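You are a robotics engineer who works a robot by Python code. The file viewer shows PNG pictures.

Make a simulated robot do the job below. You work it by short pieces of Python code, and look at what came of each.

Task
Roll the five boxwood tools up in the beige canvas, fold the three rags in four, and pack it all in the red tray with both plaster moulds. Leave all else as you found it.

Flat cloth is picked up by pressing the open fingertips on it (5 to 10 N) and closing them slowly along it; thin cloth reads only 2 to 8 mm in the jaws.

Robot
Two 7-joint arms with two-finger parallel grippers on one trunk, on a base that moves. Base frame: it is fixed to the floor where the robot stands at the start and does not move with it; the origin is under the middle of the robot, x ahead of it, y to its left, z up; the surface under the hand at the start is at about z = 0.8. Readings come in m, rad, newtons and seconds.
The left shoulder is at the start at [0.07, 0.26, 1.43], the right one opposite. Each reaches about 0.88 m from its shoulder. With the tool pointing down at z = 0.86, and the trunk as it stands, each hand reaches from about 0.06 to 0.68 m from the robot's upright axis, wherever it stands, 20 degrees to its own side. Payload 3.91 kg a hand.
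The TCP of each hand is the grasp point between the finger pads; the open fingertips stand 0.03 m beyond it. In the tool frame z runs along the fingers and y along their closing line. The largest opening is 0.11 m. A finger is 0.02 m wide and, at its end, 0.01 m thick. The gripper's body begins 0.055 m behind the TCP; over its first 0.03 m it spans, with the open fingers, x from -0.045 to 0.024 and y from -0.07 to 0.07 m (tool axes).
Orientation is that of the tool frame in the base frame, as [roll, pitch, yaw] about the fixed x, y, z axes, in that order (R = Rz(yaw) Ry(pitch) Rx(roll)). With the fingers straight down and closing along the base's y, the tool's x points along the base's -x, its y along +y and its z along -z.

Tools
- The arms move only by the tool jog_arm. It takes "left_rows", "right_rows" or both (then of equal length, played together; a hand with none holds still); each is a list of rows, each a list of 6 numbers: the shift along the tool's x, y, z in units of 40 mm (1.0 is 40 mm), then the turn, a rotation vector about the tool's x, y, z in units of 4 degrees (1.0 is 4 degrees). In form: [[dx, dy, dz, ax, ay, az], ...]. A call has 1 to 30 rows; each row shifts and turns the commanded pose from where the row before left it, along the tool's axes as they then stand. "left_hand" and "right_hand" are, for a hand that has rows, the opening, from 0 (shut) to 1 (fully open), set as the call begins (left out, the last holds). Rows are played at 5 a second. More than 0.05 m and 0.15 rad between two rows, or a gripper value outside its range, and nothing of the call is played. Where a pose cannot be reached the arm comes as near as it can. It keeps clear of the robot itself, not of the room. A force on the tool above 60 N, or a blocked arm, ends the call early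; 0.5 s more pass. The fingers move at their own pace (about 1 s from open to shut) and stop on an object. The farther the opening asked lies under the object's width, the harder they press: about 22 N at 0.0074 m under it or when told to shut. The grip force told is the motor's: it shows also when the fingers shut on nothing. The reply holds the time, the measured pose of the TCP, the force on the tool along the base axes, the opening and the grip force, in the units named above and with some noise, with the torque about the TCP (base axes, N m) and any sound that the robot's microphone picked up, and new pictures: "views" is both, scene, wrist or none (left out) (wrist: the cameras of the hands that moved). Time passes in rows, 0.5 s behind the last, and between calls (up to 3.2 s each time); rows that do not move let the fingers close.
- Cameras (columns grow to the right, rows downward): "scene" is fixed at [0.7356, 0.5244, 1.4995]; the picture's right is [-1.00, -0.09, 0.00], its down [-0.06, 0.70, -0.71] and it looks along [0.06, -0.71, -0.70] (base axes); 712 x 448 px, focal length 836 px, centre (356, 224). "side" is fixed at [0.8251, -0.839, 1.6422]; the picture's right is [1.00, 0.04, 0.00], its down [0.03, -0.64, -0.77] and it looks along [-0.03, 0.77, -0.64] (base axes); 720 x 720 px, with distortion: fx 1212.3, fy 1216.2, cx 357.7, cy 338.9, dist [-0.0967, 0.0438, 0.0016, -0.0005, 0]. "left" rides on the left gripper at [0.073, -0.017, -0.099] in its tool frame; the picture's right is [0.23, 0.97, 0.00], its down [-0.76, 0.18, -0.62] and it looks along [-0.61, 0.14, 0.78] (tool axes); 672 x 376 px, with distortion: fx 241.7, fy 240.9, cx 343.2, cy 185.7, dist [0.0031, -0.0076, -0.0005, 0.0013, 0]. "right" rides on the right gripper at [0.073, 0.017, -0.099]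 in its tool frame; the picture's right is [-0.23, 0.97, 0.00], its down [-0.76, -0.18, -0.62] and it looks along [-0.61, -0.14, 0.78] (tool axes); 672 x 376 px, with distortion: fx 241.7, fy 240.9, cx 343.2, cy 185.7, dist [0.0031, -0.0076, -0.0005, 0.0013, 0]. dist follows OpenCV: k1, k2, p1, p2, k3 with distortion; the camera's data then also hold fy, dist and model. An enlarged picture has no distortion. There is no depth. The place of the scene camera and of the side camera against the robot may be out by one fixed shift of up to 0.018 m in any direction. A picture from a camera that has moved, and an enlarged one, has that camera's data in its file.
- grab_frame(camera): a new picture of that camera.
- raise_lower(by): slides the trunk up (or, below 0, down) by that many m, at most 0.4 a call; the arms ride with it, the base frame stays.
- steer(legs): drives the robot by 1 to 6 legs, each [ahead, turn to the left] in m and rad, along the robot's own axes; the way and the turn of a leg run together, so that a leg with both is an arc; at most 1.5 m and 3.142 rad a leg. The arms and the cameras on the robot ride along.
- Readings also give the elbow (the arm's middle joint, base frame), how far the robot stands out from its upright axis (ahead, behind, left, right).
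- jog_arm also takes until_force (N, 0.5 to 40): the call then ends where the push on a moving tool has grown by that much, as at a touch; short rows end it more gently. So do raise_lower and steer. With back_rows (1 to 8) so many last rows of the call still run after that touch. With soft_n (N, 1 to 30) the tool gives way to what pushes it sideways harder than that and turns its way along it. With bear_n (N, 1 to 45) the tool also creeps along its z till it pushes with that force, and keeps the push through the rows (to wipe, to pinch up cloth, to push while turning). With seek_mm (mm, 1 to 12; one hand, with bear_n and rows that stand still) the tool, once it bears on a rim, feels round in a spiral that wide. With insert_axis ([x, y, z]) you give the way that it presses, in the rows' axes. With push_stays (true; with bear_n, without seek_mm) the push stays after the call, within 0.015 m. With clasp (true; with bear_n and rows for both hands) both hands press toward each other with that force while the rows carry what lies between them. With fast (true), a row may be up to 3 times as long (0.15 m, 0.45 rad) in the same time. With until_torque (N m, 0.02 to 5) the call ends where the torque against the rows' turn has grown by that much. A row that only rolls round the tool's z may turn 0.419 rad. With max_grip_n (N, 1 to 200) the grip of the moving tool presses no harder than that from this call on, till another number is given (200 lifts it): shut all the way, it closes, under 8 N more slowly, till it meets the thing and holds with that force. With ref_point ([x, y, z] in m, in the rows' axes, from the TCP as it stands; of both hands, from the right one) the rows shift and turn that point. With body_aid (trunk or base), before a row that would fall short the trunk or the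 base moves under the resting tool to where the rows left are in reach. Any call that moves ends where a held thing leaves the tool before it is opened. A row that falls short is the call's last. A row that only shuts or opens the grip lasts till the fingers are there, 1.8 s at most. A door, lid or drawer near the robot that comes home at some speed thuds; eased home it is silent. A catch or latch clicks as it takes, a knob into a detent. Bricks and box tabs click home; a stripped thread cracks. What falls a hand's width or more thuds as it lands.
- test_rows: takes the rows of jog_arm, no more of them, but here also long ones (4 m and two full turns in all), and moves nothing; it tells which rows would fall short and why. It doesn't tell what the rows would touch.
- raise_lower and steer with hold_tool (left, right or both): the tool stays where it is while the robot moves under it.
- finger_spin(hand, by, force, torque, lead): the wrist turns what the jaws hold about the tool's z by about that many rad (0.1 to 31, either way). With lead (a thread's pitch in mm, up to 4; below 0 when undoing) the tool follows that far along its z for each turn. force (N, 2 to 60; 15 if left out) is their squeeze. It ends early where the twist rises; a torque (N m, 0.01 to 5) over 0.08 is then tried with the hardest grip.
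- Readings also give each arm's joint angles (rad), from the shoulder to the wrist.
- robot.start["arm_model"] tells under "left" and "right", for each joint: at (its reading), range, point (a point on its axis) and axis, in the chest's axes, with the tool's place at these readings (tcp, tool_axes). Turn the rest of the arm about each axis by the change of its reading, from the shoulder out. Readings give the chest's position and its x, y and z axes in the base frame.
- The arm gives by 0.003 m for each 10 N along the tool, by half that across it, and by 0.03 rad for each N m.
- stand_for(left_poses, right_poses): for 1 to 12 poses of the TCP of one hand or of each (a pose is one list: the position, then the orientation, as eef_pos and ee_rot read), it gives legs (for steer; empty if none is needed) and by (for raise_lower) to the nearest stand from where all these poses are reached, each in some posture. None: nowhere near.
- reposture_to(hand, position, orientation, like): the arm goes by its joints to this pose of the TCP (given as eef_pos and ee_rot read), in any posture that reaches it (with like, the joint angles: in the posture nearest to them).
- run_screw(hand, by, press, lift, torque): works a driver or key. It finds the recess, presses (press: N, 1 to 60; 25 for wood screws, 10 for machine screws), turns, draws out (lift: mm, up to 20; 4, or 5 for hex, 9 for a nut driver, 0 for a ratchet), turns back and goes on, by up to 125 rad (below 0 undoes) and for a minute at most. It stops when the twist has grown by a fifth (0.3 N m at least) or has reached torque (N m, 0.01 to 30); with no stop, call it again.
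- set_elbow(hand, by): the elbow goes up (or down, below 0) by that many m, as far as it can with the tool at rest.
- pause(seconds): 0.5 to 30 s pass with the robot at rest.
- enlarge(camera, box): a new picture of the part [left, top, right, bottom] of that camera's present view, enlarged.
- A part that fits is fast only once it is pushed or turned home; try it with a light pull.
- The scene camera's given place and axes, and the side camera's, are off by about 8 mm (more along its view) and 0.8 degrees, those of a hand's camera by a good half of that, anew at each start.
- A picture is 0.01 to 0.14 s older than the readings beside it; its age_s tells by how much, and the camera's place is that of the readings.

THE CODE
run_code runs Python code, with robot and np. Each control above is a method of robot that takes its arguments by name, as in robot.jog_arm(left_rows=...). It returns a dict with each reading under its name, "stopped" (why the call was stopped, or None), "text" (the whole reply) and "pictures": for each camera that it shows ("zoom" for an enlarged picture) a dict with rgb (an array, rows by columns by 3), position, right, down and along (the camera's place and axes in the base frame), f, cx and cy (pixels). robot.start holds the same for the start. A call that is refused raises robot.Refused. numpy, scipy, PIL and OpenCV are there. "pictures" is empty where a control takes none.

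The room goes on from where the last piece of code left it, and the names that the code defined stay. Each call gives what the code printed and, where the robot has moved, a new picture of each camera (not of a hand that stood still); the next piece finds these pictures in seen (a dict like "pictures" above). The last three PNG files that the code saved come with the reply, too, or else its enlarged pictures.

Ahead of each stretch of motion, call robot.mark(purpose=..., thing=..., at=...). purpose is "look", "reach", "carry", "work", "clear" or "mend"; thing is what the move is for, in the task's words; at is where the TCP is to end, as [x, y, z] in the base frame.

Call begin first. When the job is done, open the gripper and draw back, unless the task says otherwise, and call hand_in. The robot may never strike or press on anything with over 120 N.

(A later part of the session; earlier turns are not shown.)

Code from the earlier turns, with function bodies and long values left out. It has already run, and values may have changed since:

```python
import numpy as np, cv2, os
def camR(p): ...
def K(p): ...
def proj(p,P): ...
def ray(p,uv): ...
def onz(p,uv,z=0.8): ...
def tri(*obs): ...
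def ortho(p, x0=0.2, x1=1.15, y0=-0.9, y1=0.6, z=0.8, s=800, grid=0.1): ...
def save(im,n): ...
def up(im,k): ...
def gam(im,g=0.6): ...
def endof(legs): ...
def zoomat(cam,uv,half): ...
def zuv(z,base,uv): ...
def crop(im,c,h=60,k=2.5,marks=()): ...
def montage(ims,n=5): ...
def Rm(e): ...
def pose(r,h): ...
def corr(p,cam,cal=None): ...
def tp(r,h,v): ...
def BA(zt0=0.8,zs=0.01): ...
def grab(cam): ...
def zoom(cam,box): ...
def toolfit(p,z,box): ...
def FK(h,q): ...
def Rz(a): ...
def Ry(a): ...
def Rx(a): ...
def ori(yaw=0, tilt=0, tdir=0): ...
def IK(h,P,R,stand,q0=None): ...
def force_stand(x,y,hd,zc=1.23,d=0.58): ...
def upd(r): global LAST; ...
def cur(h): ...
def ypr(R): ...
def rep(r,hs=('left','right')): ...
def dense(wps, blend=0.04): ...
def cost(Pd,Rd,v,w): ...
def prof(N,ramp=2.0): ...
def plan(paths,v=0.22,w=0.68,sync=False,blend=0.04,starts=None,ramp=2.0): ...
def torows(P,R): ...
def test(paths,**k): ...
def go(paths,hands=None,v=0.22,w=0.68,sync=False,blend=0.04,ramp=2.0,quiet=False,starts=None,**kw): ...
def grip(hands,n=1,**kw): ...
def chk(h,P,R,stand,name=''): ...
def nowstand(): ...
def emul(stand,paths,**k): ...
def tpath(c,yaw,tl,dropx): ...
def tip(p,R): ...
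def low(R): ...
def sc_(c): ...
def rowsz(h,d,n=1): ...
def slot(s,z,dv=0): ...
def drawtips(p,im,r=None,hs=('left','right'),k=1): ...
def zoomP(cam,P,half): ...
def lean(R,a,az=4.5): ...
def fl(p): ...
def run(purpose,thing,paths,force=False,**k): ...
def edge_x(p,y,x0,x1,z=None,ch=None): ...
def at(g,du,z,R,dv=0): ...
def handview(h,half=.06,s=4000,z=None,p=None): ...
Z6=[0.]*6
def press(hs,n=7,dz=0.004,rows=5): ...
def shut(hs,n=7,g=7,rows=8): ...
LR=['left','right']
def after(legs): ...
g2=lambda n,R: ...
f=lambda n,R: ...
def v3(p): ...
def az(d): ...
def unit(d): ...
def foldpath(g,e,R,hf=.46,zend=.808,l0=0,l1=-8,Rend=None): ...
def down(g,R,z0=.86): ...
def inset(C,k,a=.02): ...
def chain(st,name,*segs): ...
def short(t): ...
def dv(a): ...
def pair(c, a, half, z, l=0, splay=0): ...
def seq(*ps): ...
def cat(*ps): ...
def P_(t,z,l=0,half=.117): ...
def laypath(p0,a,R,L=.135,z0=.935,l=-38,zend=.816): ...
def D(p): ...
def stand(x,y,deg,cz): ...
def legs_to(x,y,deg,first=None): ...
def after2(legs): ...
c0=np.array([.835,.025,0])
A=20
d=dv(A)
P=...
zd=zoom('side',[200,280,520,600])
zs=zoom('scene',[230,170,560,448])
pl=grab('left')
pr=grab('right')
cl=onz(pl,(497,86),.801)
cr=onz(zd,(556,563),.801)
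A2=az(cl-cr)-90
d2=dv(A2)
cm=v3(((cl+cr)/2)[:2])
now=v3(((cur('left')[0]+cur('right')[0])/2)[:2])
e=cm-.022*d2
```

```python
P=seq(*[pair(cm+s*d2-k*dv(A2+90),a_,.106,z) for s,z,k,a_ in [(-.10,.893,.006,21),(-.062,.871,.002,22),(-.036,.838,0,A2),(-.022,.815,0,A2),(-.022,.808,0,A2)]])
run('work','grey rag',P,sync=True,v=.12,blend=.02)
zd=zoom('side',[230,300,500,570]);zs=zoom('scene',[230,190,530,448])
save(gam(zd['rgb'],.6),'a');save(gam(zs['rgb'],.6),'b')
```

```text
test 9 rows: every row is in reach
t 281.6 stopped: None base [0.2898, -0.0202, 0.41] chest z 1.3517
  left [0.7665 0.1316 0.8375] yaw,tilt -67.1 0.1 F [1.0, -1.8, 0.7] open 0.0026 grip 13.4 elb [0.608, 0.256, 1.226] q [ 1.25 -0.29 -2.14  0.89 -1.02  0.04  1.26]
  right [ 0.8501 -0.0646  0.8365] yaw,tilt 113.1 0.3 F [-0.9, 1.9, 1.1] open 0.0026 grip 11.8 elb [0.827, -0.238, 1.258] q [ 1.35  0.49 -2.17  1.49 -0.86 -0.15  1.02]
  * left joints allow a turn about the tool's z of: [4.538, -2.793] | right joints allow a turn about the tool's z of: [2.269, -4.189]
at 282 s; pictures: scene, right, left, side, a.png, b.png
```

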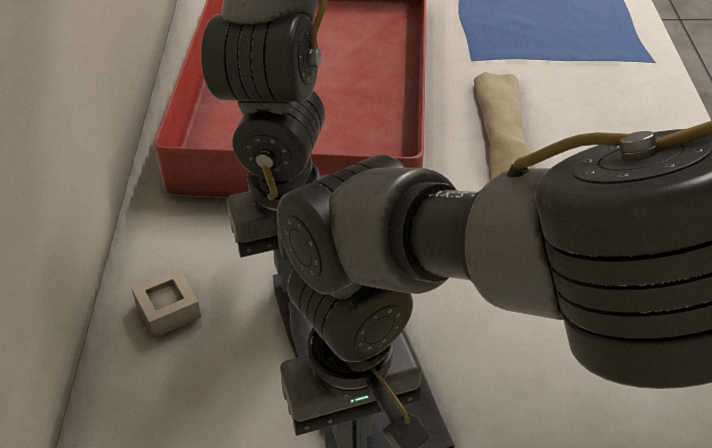

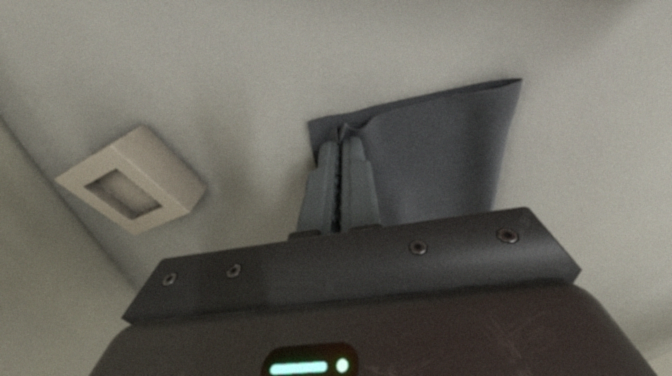

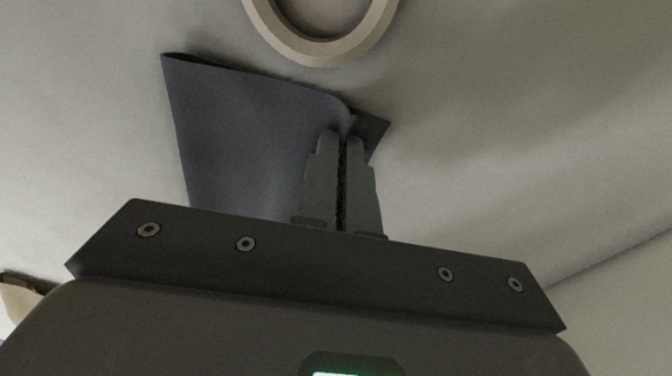

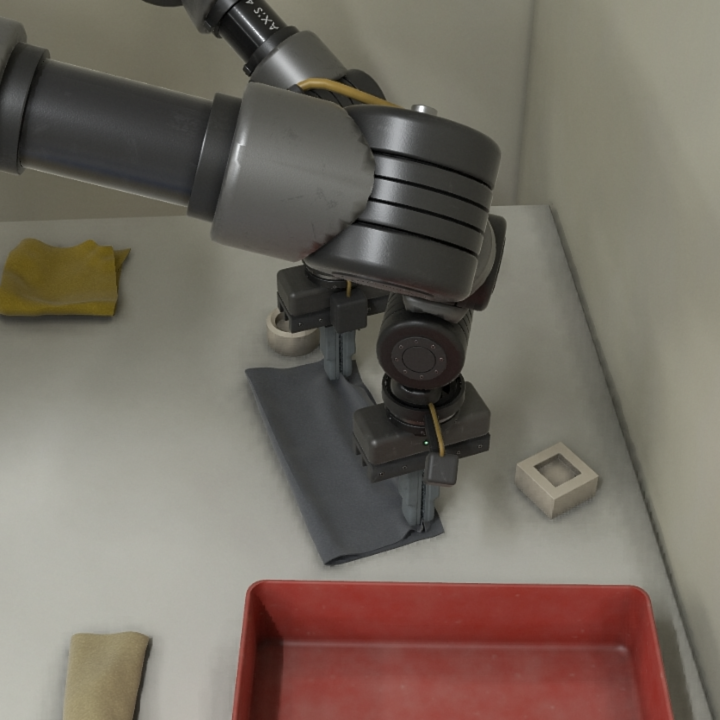

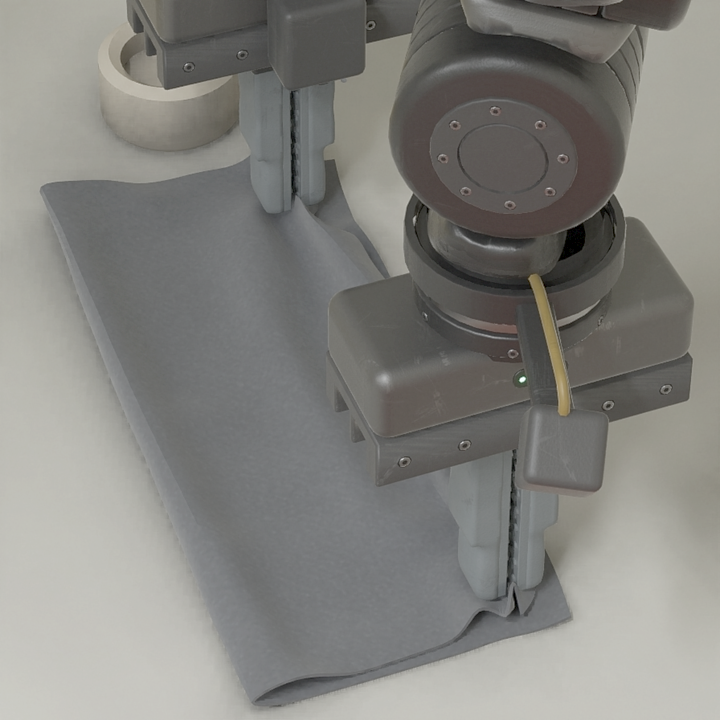

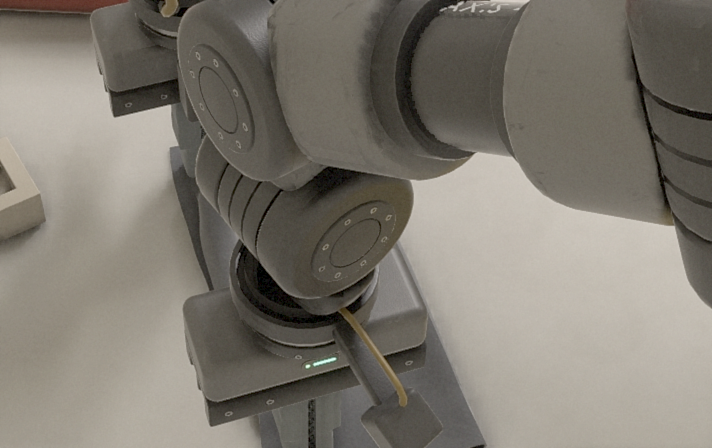

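```python
robot.mark(purpose='work',thing='grey rag',at=fl(cur('right')[0]-[0,0,.003]))
press(LR,n=3,dz=.002,rows=2)
r=upd(robot.jog_arm(left_rows=[Z6]*3,right_rows=[Z6]*3,left_hand=.036/.11,right_hand=.036/.11,bear_n=2.5));rep(r)
zd=zoom('side',[230,300,500,570]);save(gam(zd['rgb'],.6),'a')
```

```text
t 282.5 stopped: None base [0.2898, -0.0202, 0.41] chest z 1.3516
  left [0.7666 0.1319 0.8343] yaw,tilt -67.2 0.1 F [1.5, -2.5, 1.0] open 0.0026 grip 12.6 elb [0.607, 0.255, 1.223] q [ 1.25 -0.3  -2.14  0.87 -1.01  0.05  1.26]
  right [ 0.8501 -0.0652  0.8348] yaw,tilt 113.1 0.2 F [-1.3, 3.1, 1.4] open 0.0026 grip 11.6 elb [0.826, -0.239, 1.257] q [ 1.34  0.49 -2.17  1.49 -0.86 -0.15  1.02]
  * left joints allow a turn about the tool's z of: [4.538, -2.793] | right joints allow a turn about the tool's z of: [2.269, -4.189]
t 283.7 stopped: None base [0.2898, -0.0202, 0.41] chest z 1.3516
  left [0.7667 0.1328 0.8332] yaw,tilt -66.7 0.5 F [-0.1, 0.1, 1.3] open 0.0355 grip 0.1 elb [0.607, 0.252, 1.222] q [ 1.24 -0.3  -2.15  0.86 -1.02  0.04  1.26]
  right [ 0.8507 -0.0654  0.8333] yaw,tilt 113.1 0.6 F [0.4, 0.0, 0.6] open 0.0355 grip 0.0 elb [0.826, -0.236, 1.256] q [ 1.34  0.48 -2.17  1.48 -0.86 -0.15  1.02]
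  * left joints allow a turn about the tool's z of: [4.538, -2.793] | right joints allow a turn about the tool's z of: [2.269, -4.189]
at 284 s; pictures: scene, right, left, side, a.png
```

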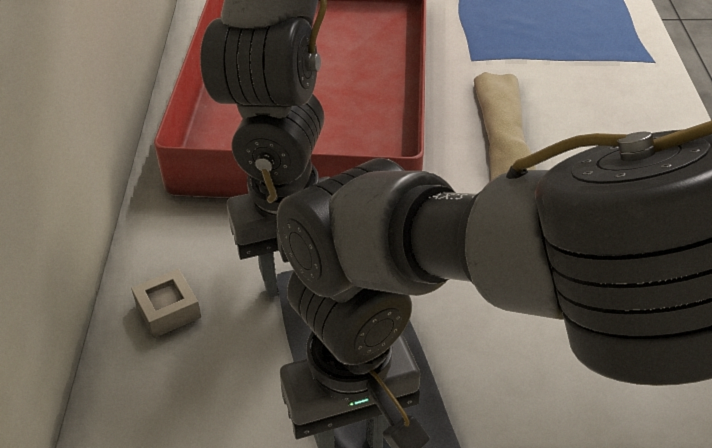

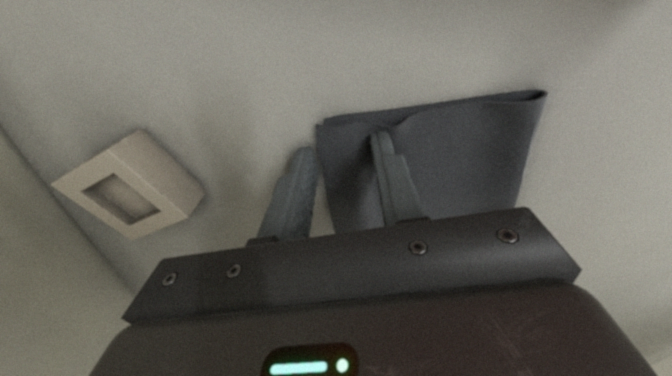

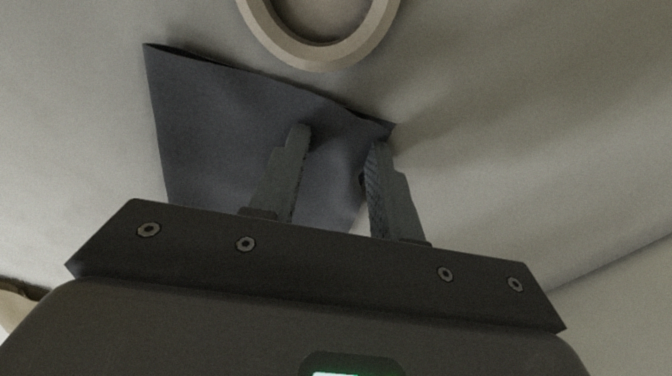

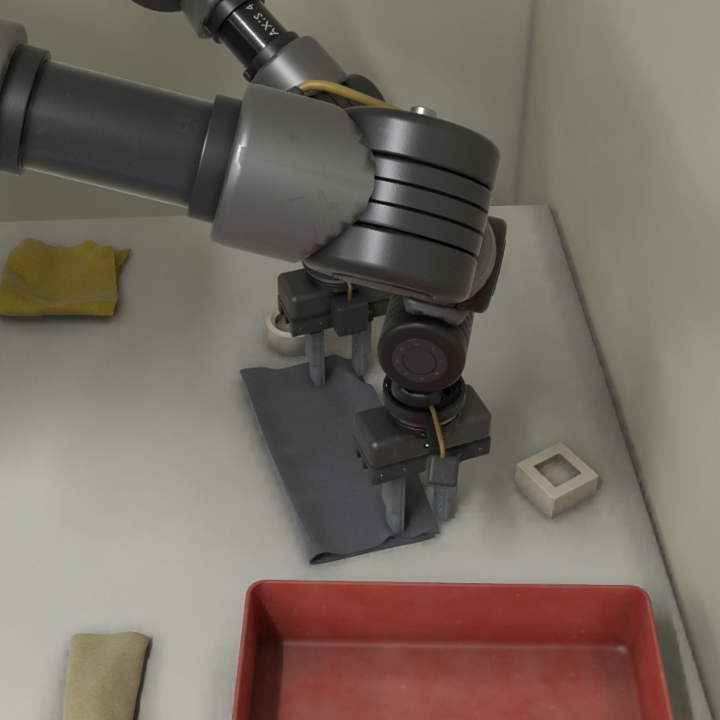

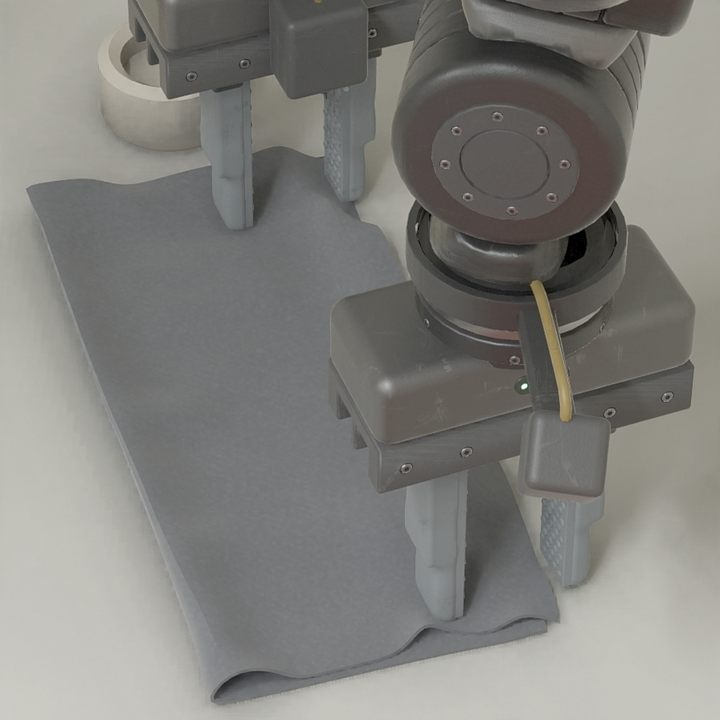

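```python
Q=np.array([onz(zd,u,z) for u,z in [((26,186),.805),((213,703),.802),((553,626),.802),((325,156),.802)]]);print(Q.round(3))
cg=v3(Q[:,:2].mean(0));Ag=(az(Q[0]-Q[1])+az(Q[3]-Q[2]))/2-90;print(cg,Ag,np.linalg.norm(Q[0]-Q[1]),np.linalg.norm(Q[3]-Q[2]),np.linalg.norm(Q[0]-Q[3]),np.linalg.norm(Q[1]-Q[2]))
Rg=ori(Ag)
PL,RL_=cur('left');PR,RR_=cur('right')
paths={'right':[(PR+[0,0,.045],RR_),tip(cg+[.02,-.02,.86],ori(Ag+35)),tip(cg+[0,0,.835],Rg)],
       'left':[(PL+[0,0,.06],RL_),tip([.70,.21,.92],ori(-67)),tip([.55,.33,.96],ori(-60))]}
run('reach','grey rag',paths,hands={'right':.044},v=.2)
save(gam(handview('right',.15,2200),.6),'a')
zs=zoom('scene',[230,190,530,448]);save(gam(zs['rgb'],.6),'b')
```

```text
[[ 0.662  0.135  0.805]
 [ 0.755 -0.121  0.802]
 [ 0.869 -0.083  0.802]
 [ 0.78   0.161  0.802]]
[0.76648843 0.02294629 0.        ] 19.990293240570537 0.27252411885654454 0.2601807629171734 0.12058070648017212 0.12056780932179685
test 15 rows: every row is in reach
t 287.2 stopped: None base [0.2898, -0.0202, 0.41] chest z 1.3504
  right [0.7659 0.0231 0.8656] yaw,tilt 19.9 0.2 F [0.0, 0.3, 0.1] open 0.0444 grip 0.0 elb [0.813, -0.188, 1.221] q [ 1.23  0.35 -1.85  1.63 -1.18 -0.34  2.89]
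  left [0.5505 0.3303 0.9896] yaw,tilt -60.2 0.4 F [0.5, -0.2, 0.5] open 0.0355 grip 0.0 elb [0.488, 0.541, 1.339] q [ 1.57  0.55 -2.    2.25 -1.22 -0.26  1.75]
  * left joints allow a turn about the tool's z of: [4.712, -1.222] | right joints allow a turn about the tool's z of: [0.175, -6.109]
at 287 s; pictures: scene, right, left, side, a.png, b.png
```

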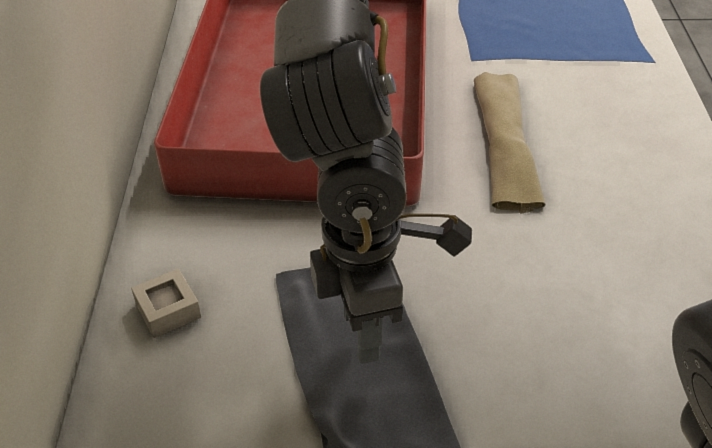

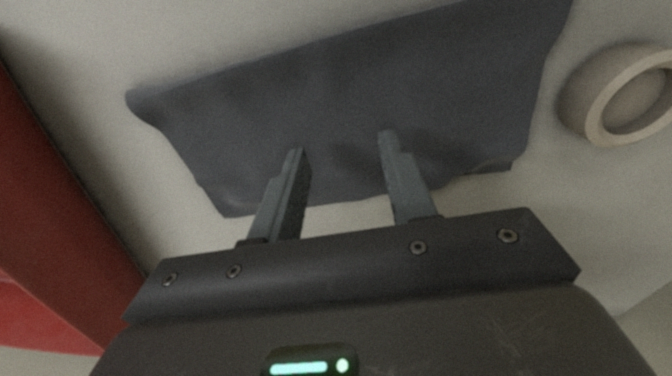

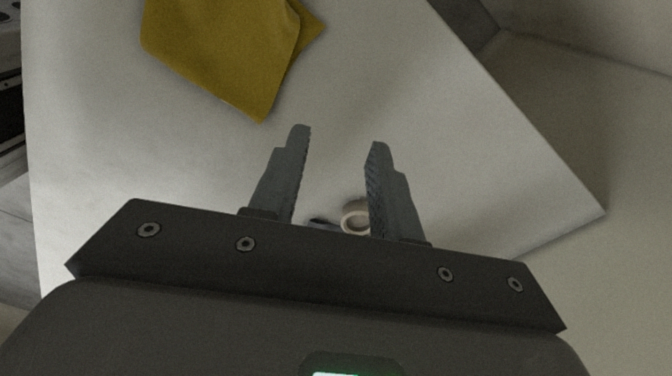

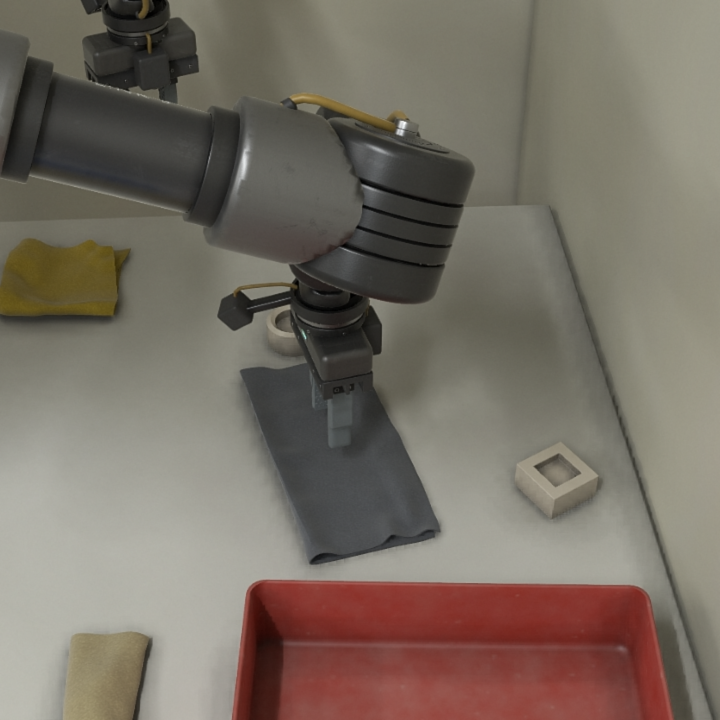

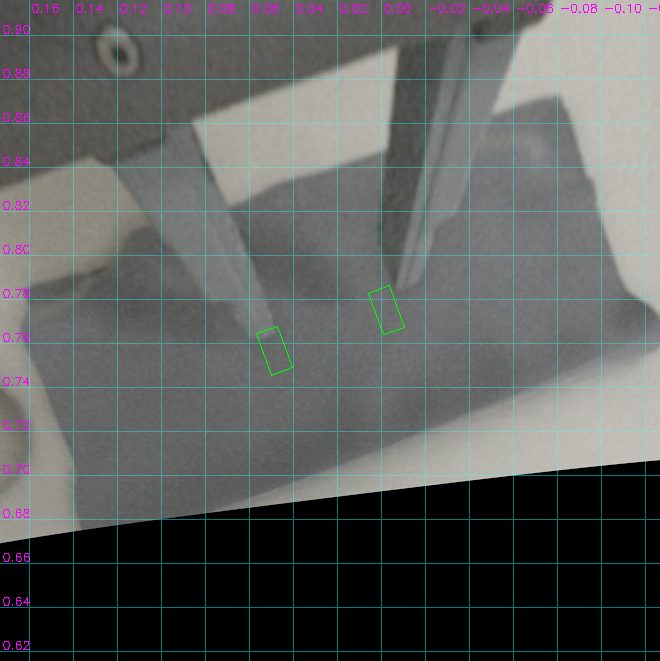

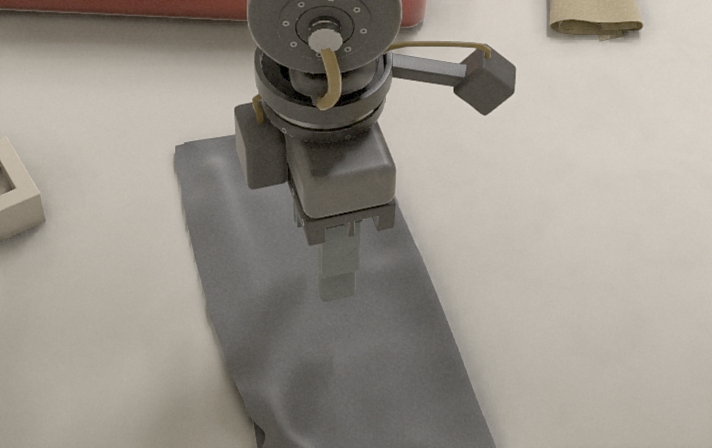

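```python
cg2=cg+.005*dv(Ag)
Ay=30
lay=laypath([.665,.075],Ay-90,ori(Ay),L=.135,z0=.935,l=-28,zend=.814)
t=test({'right':[tip(cg2+[0,0,.802],Rg),tip(cg2+[0,0,.95],Rg),tip([.67,.07,.955],lean(ori(Ay),-12,Ay-90))]+lay});print(lay[-1][0])
assert 'every' in t
run('reach','grey rag',{'right':[tip(cg2+[0,0,.808],Rg)]},v=.12,quiet=True)
robot.mark(purpose='work',thing='grey rag',at=fl(cg2+[0,0,.833]))
press(['right'],dz=.005,rows=4); r=shut(['right'],g=7.5,rows=3)
save(gam(zoomP('scene',cg2+[0,0,.81],70)['rgb'],.55),'a')
```

```text
test 12 rows: right hand would fall short: row 4 (row 4: joint 5, 7 at its end (1 is at the shoulder); short by 0.022 m and 0.0 rad; another posture of the arm reaches the last pose; with body_aid the robot looks for a place from which the rows are in reach)
[ 0.73954207 -0.05411066  0.84048843]
Traceback (most recent call last):
  File "code114", line 5, in <module>
    assert 'every' in t
           ^^^^^^^^^^^^
AssertionError
at 287 s; pictures: scene, side
```

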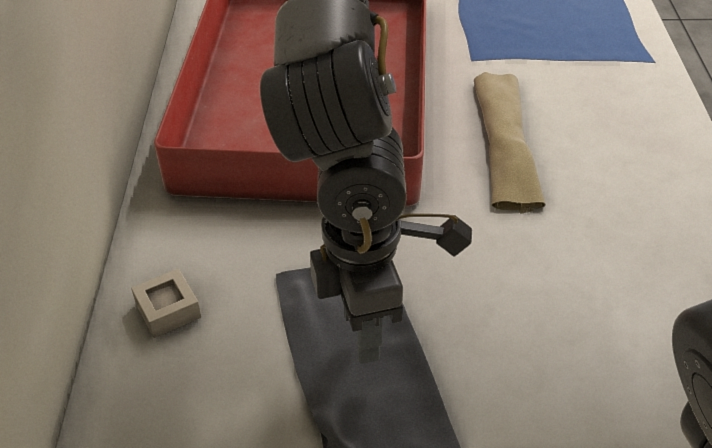

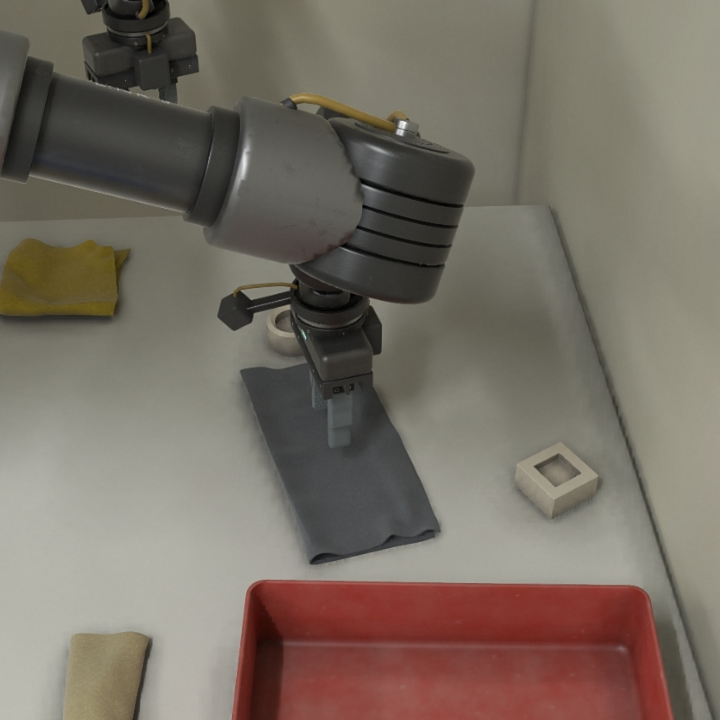

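```python
Ay=45
lay=laypath([.635,.055],Ay-90,ori(Ay),L=.135,z0=.935,l=-28,zend=.814)
lift=[tip(cg2+[0,0,.84],ori(Ag+1)),tip(cg2+[0,0,.90],ori(Ag+10)),tip(cg2+[-.02,.005,.95],ori(Ag+20)),tip([.65,.05,.955],lean(ori(Ay),-12,Ay-90))]
t=test({'right':[tip(cg2+[0,0,.802],Rg)]+lift+lay});print(lay[-1][0])
assert 'every' in t
run('reach','grey rag',{'right':[tip(cg2+[0,0,.808],Rg)]},v=.12,quiet=True)
robot.mark(purpose='work',thing='grey rag',at=fl(cg2+[0,0,.833]))
press(['right'],dz=.005,rows=4); r=shut(['right'],g=7.5,rows=3)
save(gam(zoomP('scene',cg2+[0,0,.81],70)['rgb'],.55),'a')
```

```text
test 13 rows: every row is in reach
[ 0.74041841 -0.05041841  0.84048843]
test 3 rows: every row is in reach
t 289.4 stopped: None base [0.2898, -0.0202, 0.41] chest z 1.3504
  right [0.7714 0.025  0.8321] yaw,tilt 20.0 0.3 F [0.0, 0.4, 5.1] open 0.0444 grip 0.0 elb [0.804, -0.184, 1.2] q [ 1.18  0.33 -1.87  1.52 -1.12 -0.36  2.8 ]
  * right joints allow a turn about the tool's z of: [0.349, -6.109]
t 293.2 stopped: None base [0.2898, -0.0202, 0.41] chest z 1.3504
  right [0.7714 0.0254 0.8324] yaw,tilt 20.3 0.5 F [-0.3, -0.3, 7.2] open 0.0052 grip 6.2 elb [0.804, -0.186, 1.2] q [ 1.17  0.34 -1.86  1.52 -1.12 -0.36  2.79]
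  * right joints allow a turn about the tool's z of: [0.349, -6.109]
at 293 s; pictures: scene, right, side, a.png
```

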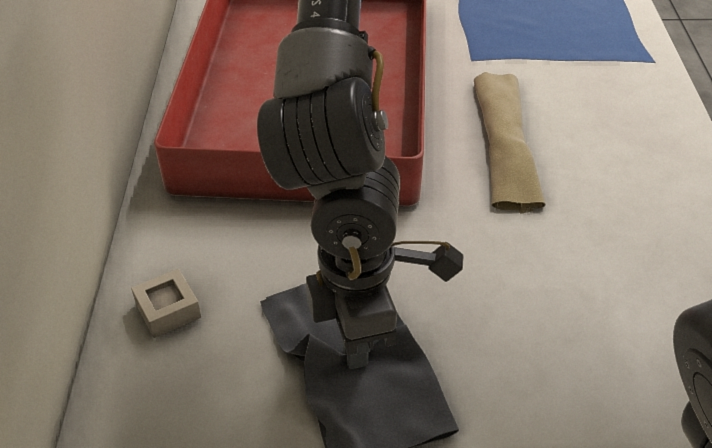

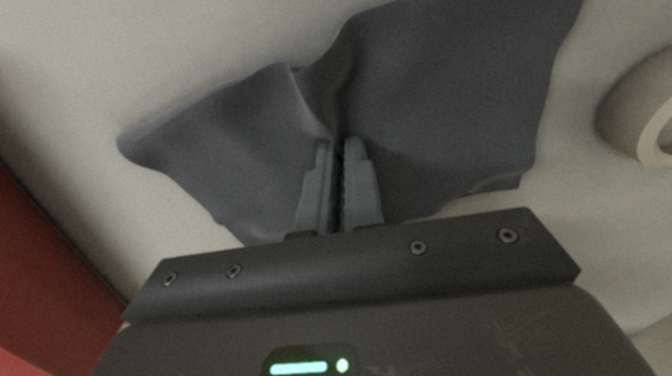

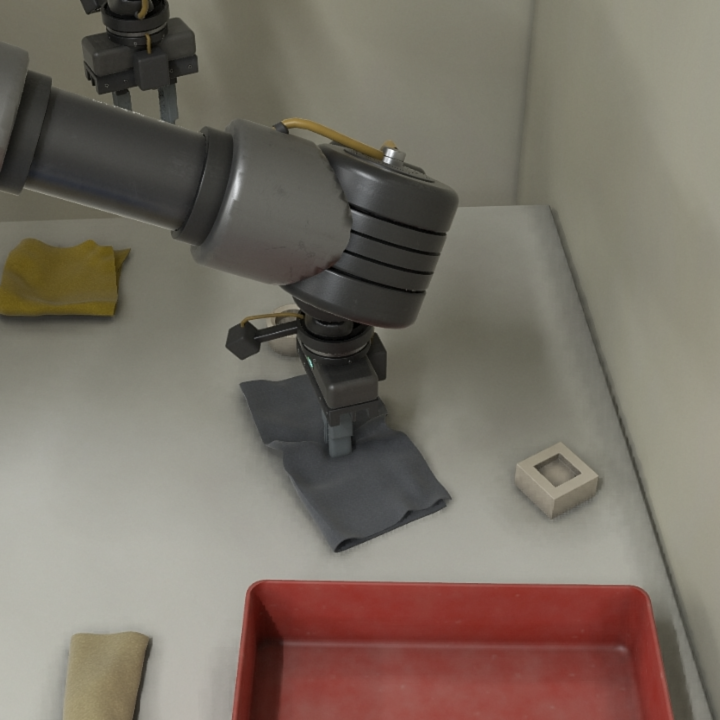

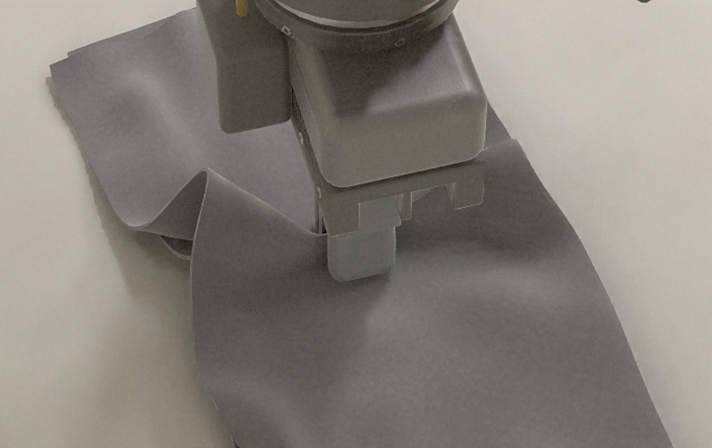

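```python
grip({'right':0},1,max_grip_n=200)
run('work','grey rag',{'right':[tip(cg2+[0,0,.85],ori(Ag+2))]},v=.12)
save(gam(zoomP('scene',cg2+[0,0,.82],90)['rgb'],.55),'a');save(gam(zoomP('side',cg2+[0,0,.82],130)['rgb'],.6),'b')
```

```text
t 293.8 stopped: None base [0.2898, -0.0202, 0.41] chest z 1.3504
  right [0.7715 0.0254 0.8324] yaw,tilt 20.4 0.6 F [-0.3, 0.2, 7.4] open 0.003 grip 22.3 elb [0.804, -0.186, 1.2] q [ 1.17  0.34 -1.86  1.52 -1.11 -0.36  2.79]
  * right joints allow a turn about the tool's z of: [0.349, -6.109]
test 4 rows: every row is in reach
t 295.0 stopped: None base [0.2898, -0.0202, 0.41] chest z 1.3504
  right [0.7714 0.0236 0.8772] yaw,tilt 21.8 0.6 F [0.1, 0.3, 0.0] open 0.003 grip 22.0 elb [0.815, -0.19, 1.226] q [ 1.24  0.36 -1.82  1.64 -1.23 -0.32  2.86]
  * right joints allow a turn about the tool's z of: [0.175, -6.109]
at 295 s; pictures: scene, right, side, a.png, b.png
```

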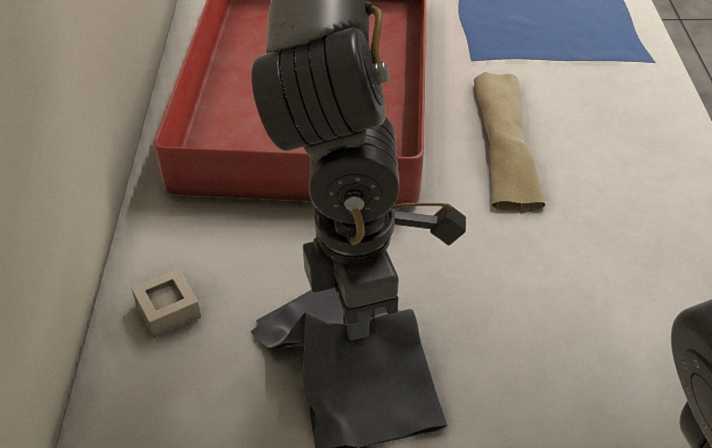

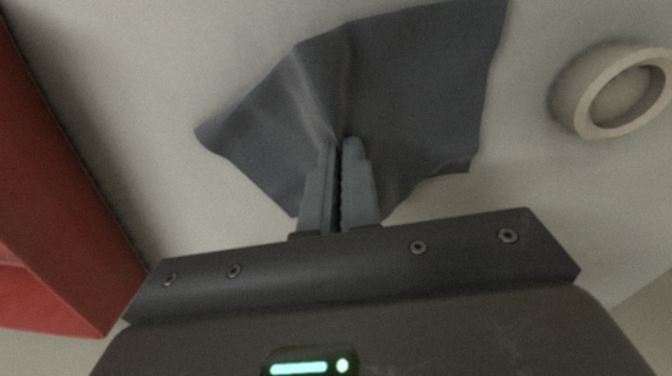

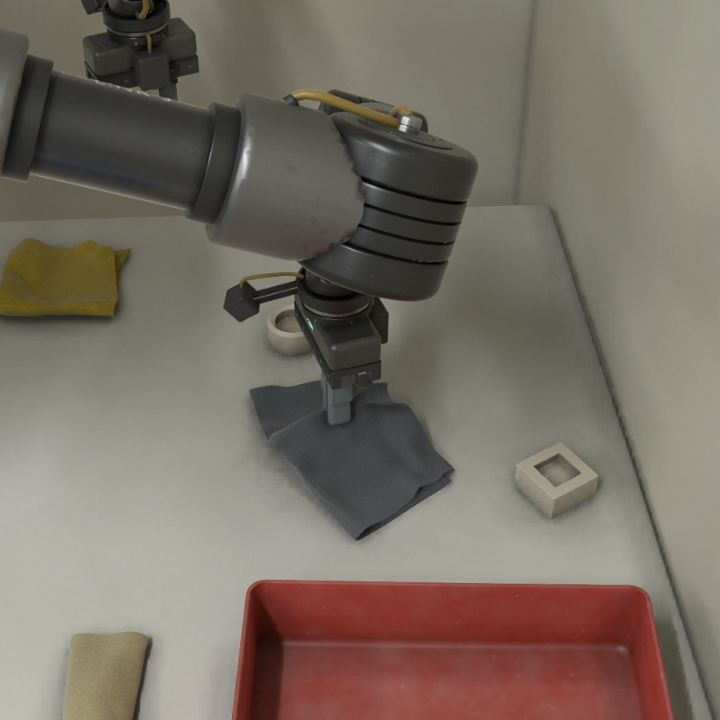

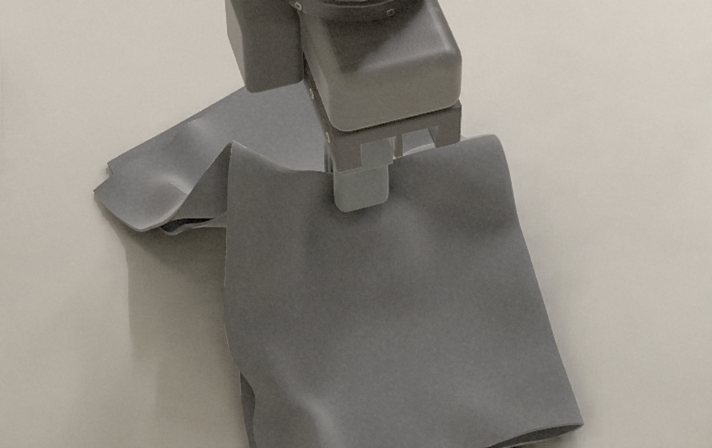

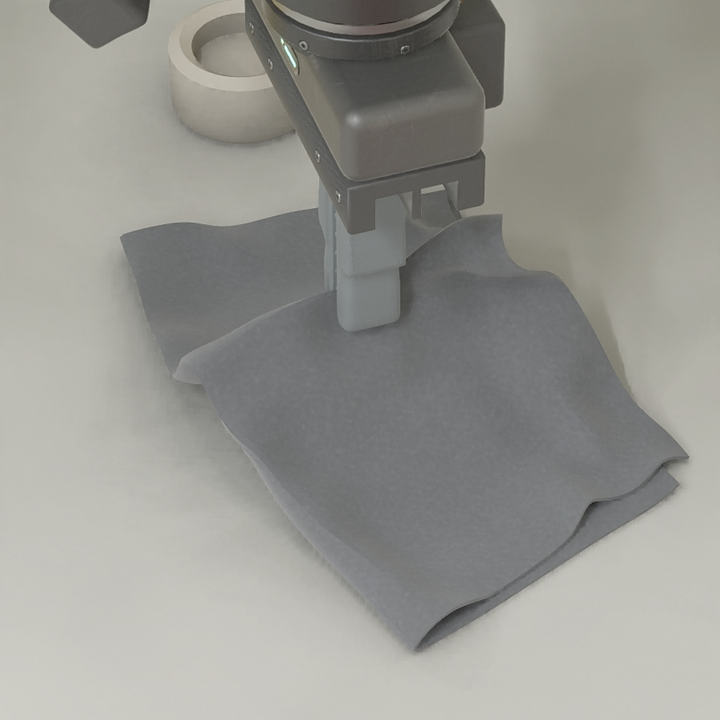

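```python
run('work','grey rag',{'right':lift[1:]},v=.17)
c=cur('right')[0]-[0,0,.09]
save(gam(zoomP('scene',c,110)['rgb'],.55),'a');save(gam(zoomP('side',c,130)['rgb'],.6),'b')
```

```text
test 8 rows: every row is in reach
t 297.3 stopped: None base [0.2898, -0.0202, 0.41] chest z 1.3481
  right [0.6529 0.046  0.9841] yaw,tilt 45.1 12.0 F [-0.1, 0.0, -0.1] open 0.003 grip 22.0 elb [0.83, -0.175, 1.294] q [ 1.44  0.34 -1.83  2.16 -1.17 -0.24  2.95]
  * right joints allow a turn about the tool's z of: [0.0, -5.934]
at 299 s; pictures: scene, right, side, a.png, b.png
```

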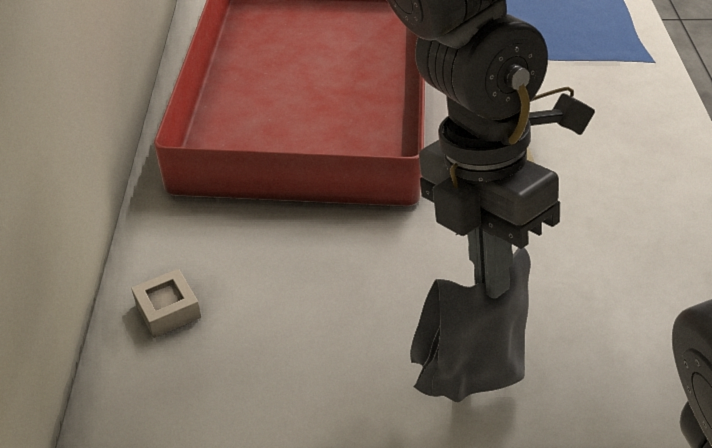

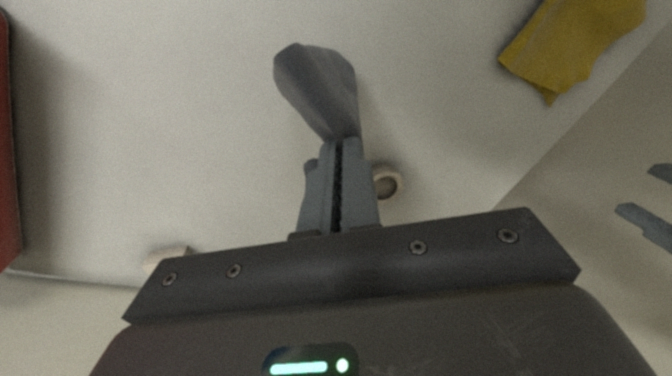

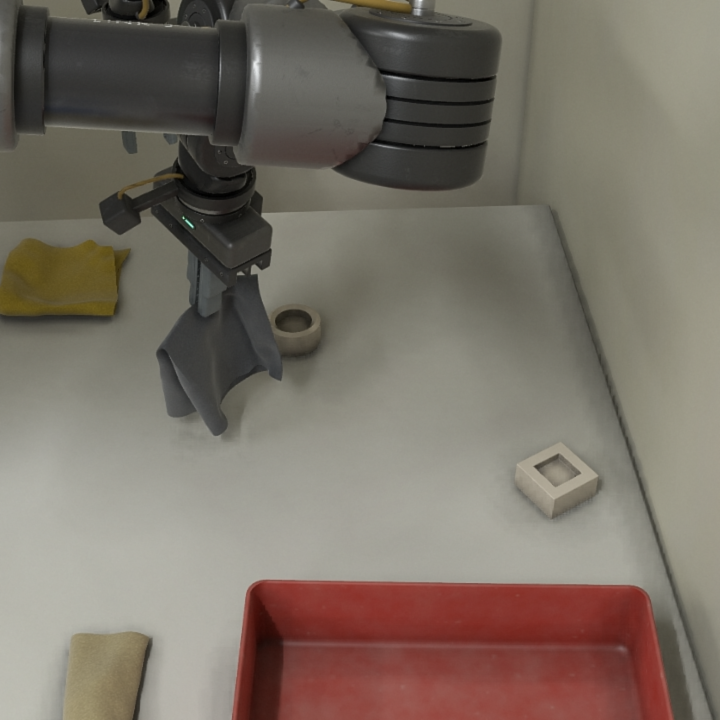

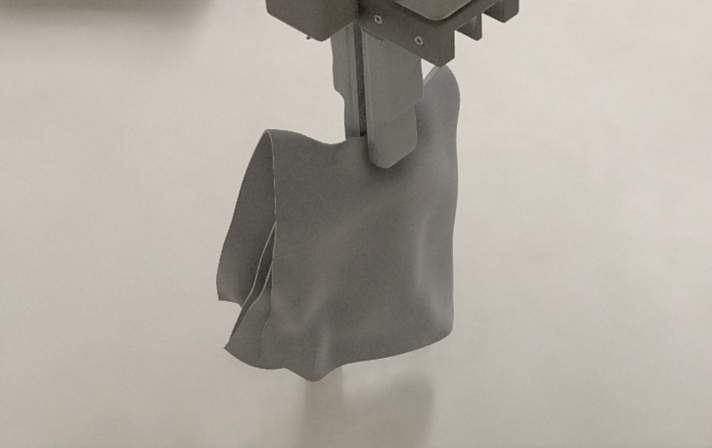

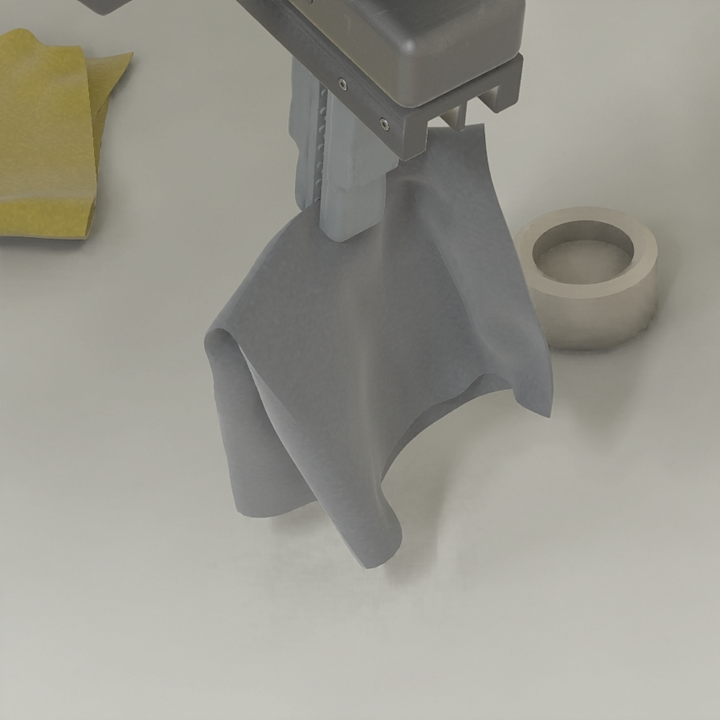

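```python
zs=zoom('scene',[385,255,555,415]);zd=zoom('side',[135,265,315,445])
save(gam(zs['rgb'],.5),'a');save(gam(zd['rgb'],.55),'b');save(gam(grab('left')['rgb'],.7),'c')
```

```text
at 299 s; pictures: a.png, b.png, c.png
```

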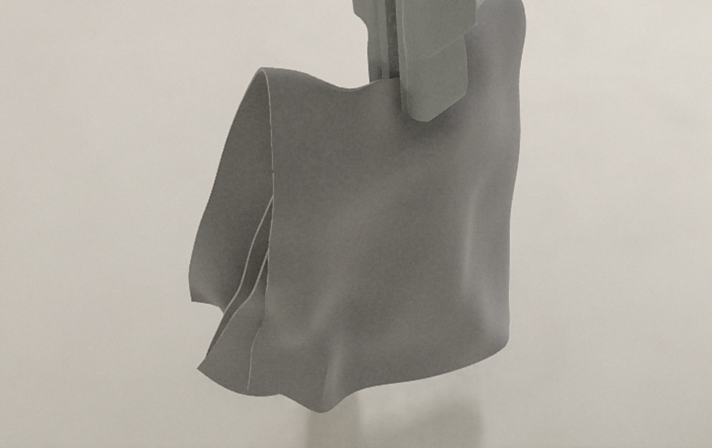

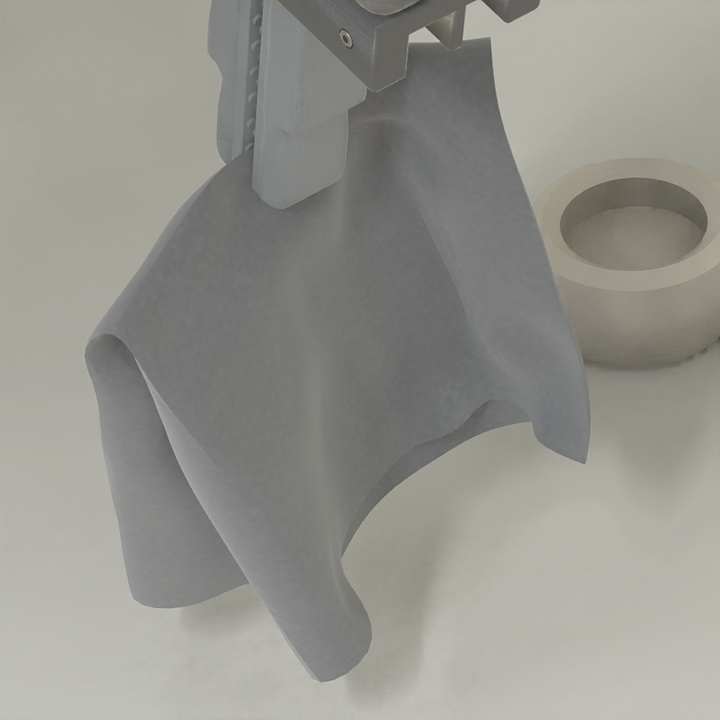

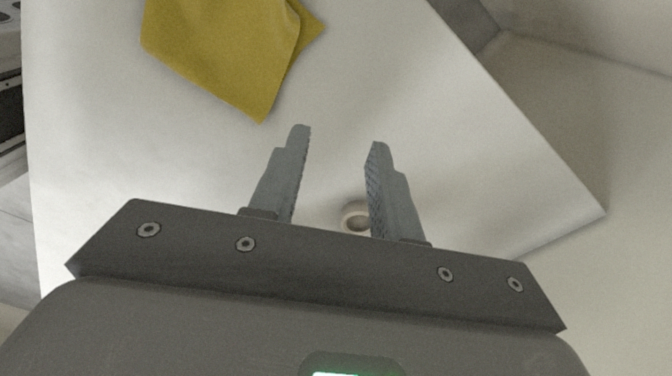

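```python
lay=laypath([.648,.05],Ay-90,ori(Ay),L=.145,z0=.94,l=-28,zend=.814)
run('work','grey rag',{'right':lay},v=.13)
c=np.array([.70,0,.81])
save(gam(zoomP('scene',c,110)['rgb'],.55),'a');save(gam(zoomP('side',c,130)['rgb'],.6),'b')
```

```text
test 10 rows: every row is in reach
t 301.5 stopped: None base [0.2898, -0.0202, 0.41] chest z 1.3513
  right [ 0.7613 -0.0626  0.8401] yaw,tilt 45.2 27.6 F [0.3, -0.1, 0.0] open 0.003 grip 22.4 elb [0.798, -0.335, 1.216] q [ 1.14  0.73 -1.9   1.62 -0.74  0.09  2.  ]
  * right joints allow a turn about the tool's z of: [1.047, -5.236]
at 302 s; pictures: scene, right, side, a.png, b.png
```

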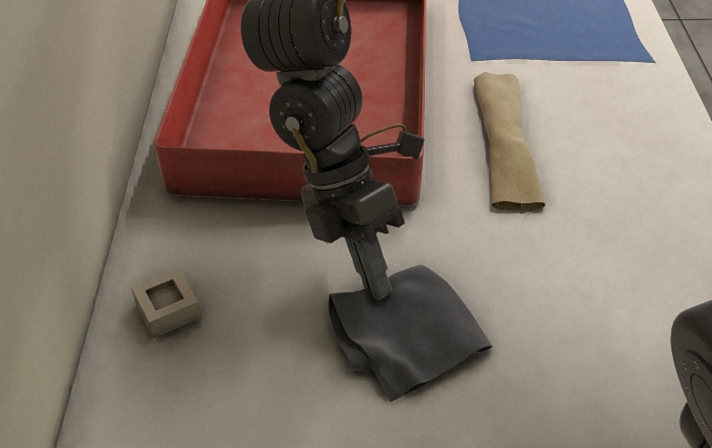

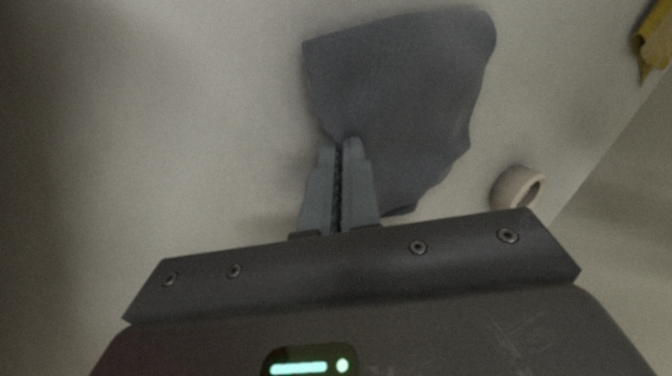

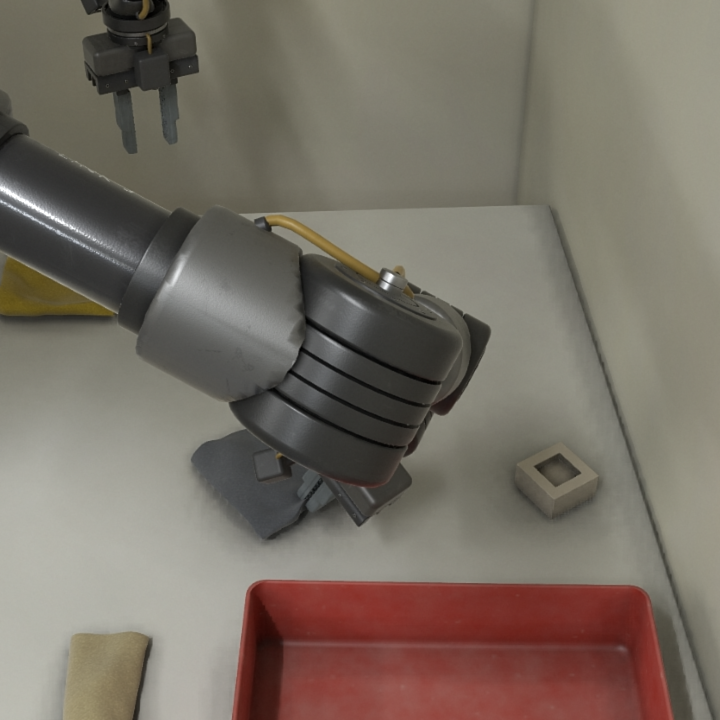

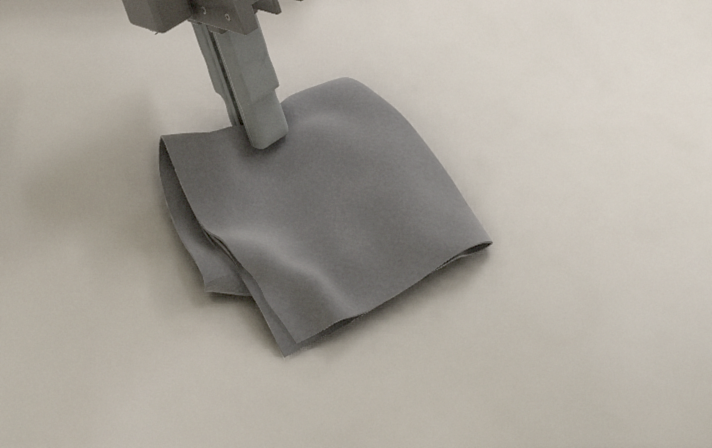

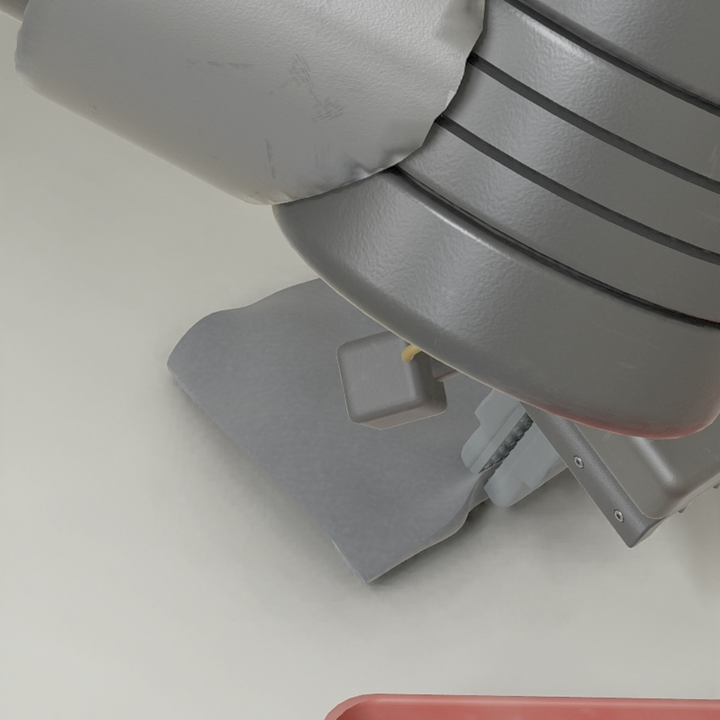

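```python
zs2=zoom('scene',[315,290,435,410]);save(gam(zs2['rgb'],.45),'a')
print('hanging far-half corner',tri((zs,(192,300)),(zd,(585,463))))
print('ridge far end',tri((zs,(264,68)),(zd,(492,38))))
print('near half corners at z .85',onz(zs,(248,390),.85),onz(zs,(197,368),.85))
pr=grab('right');zr=zoom('right',[280,0,520,235]);save(gam(zr['rgb'],.6),'b')
```

```text
hanging far-half corner (array([0.7148, 0.0641, 0.854 ]), array([0.0001, 0.0001]))
ridge far end (array([0.6987, 0.0678, 0.9812]), array([0.0007, 0.0007]))
near half corners at z .85 [0.6946925  0.09586281 0.85      ] [0.71198257 0.0887372  0.85      ]
at 302 s; pictures: a.png, b.png
```

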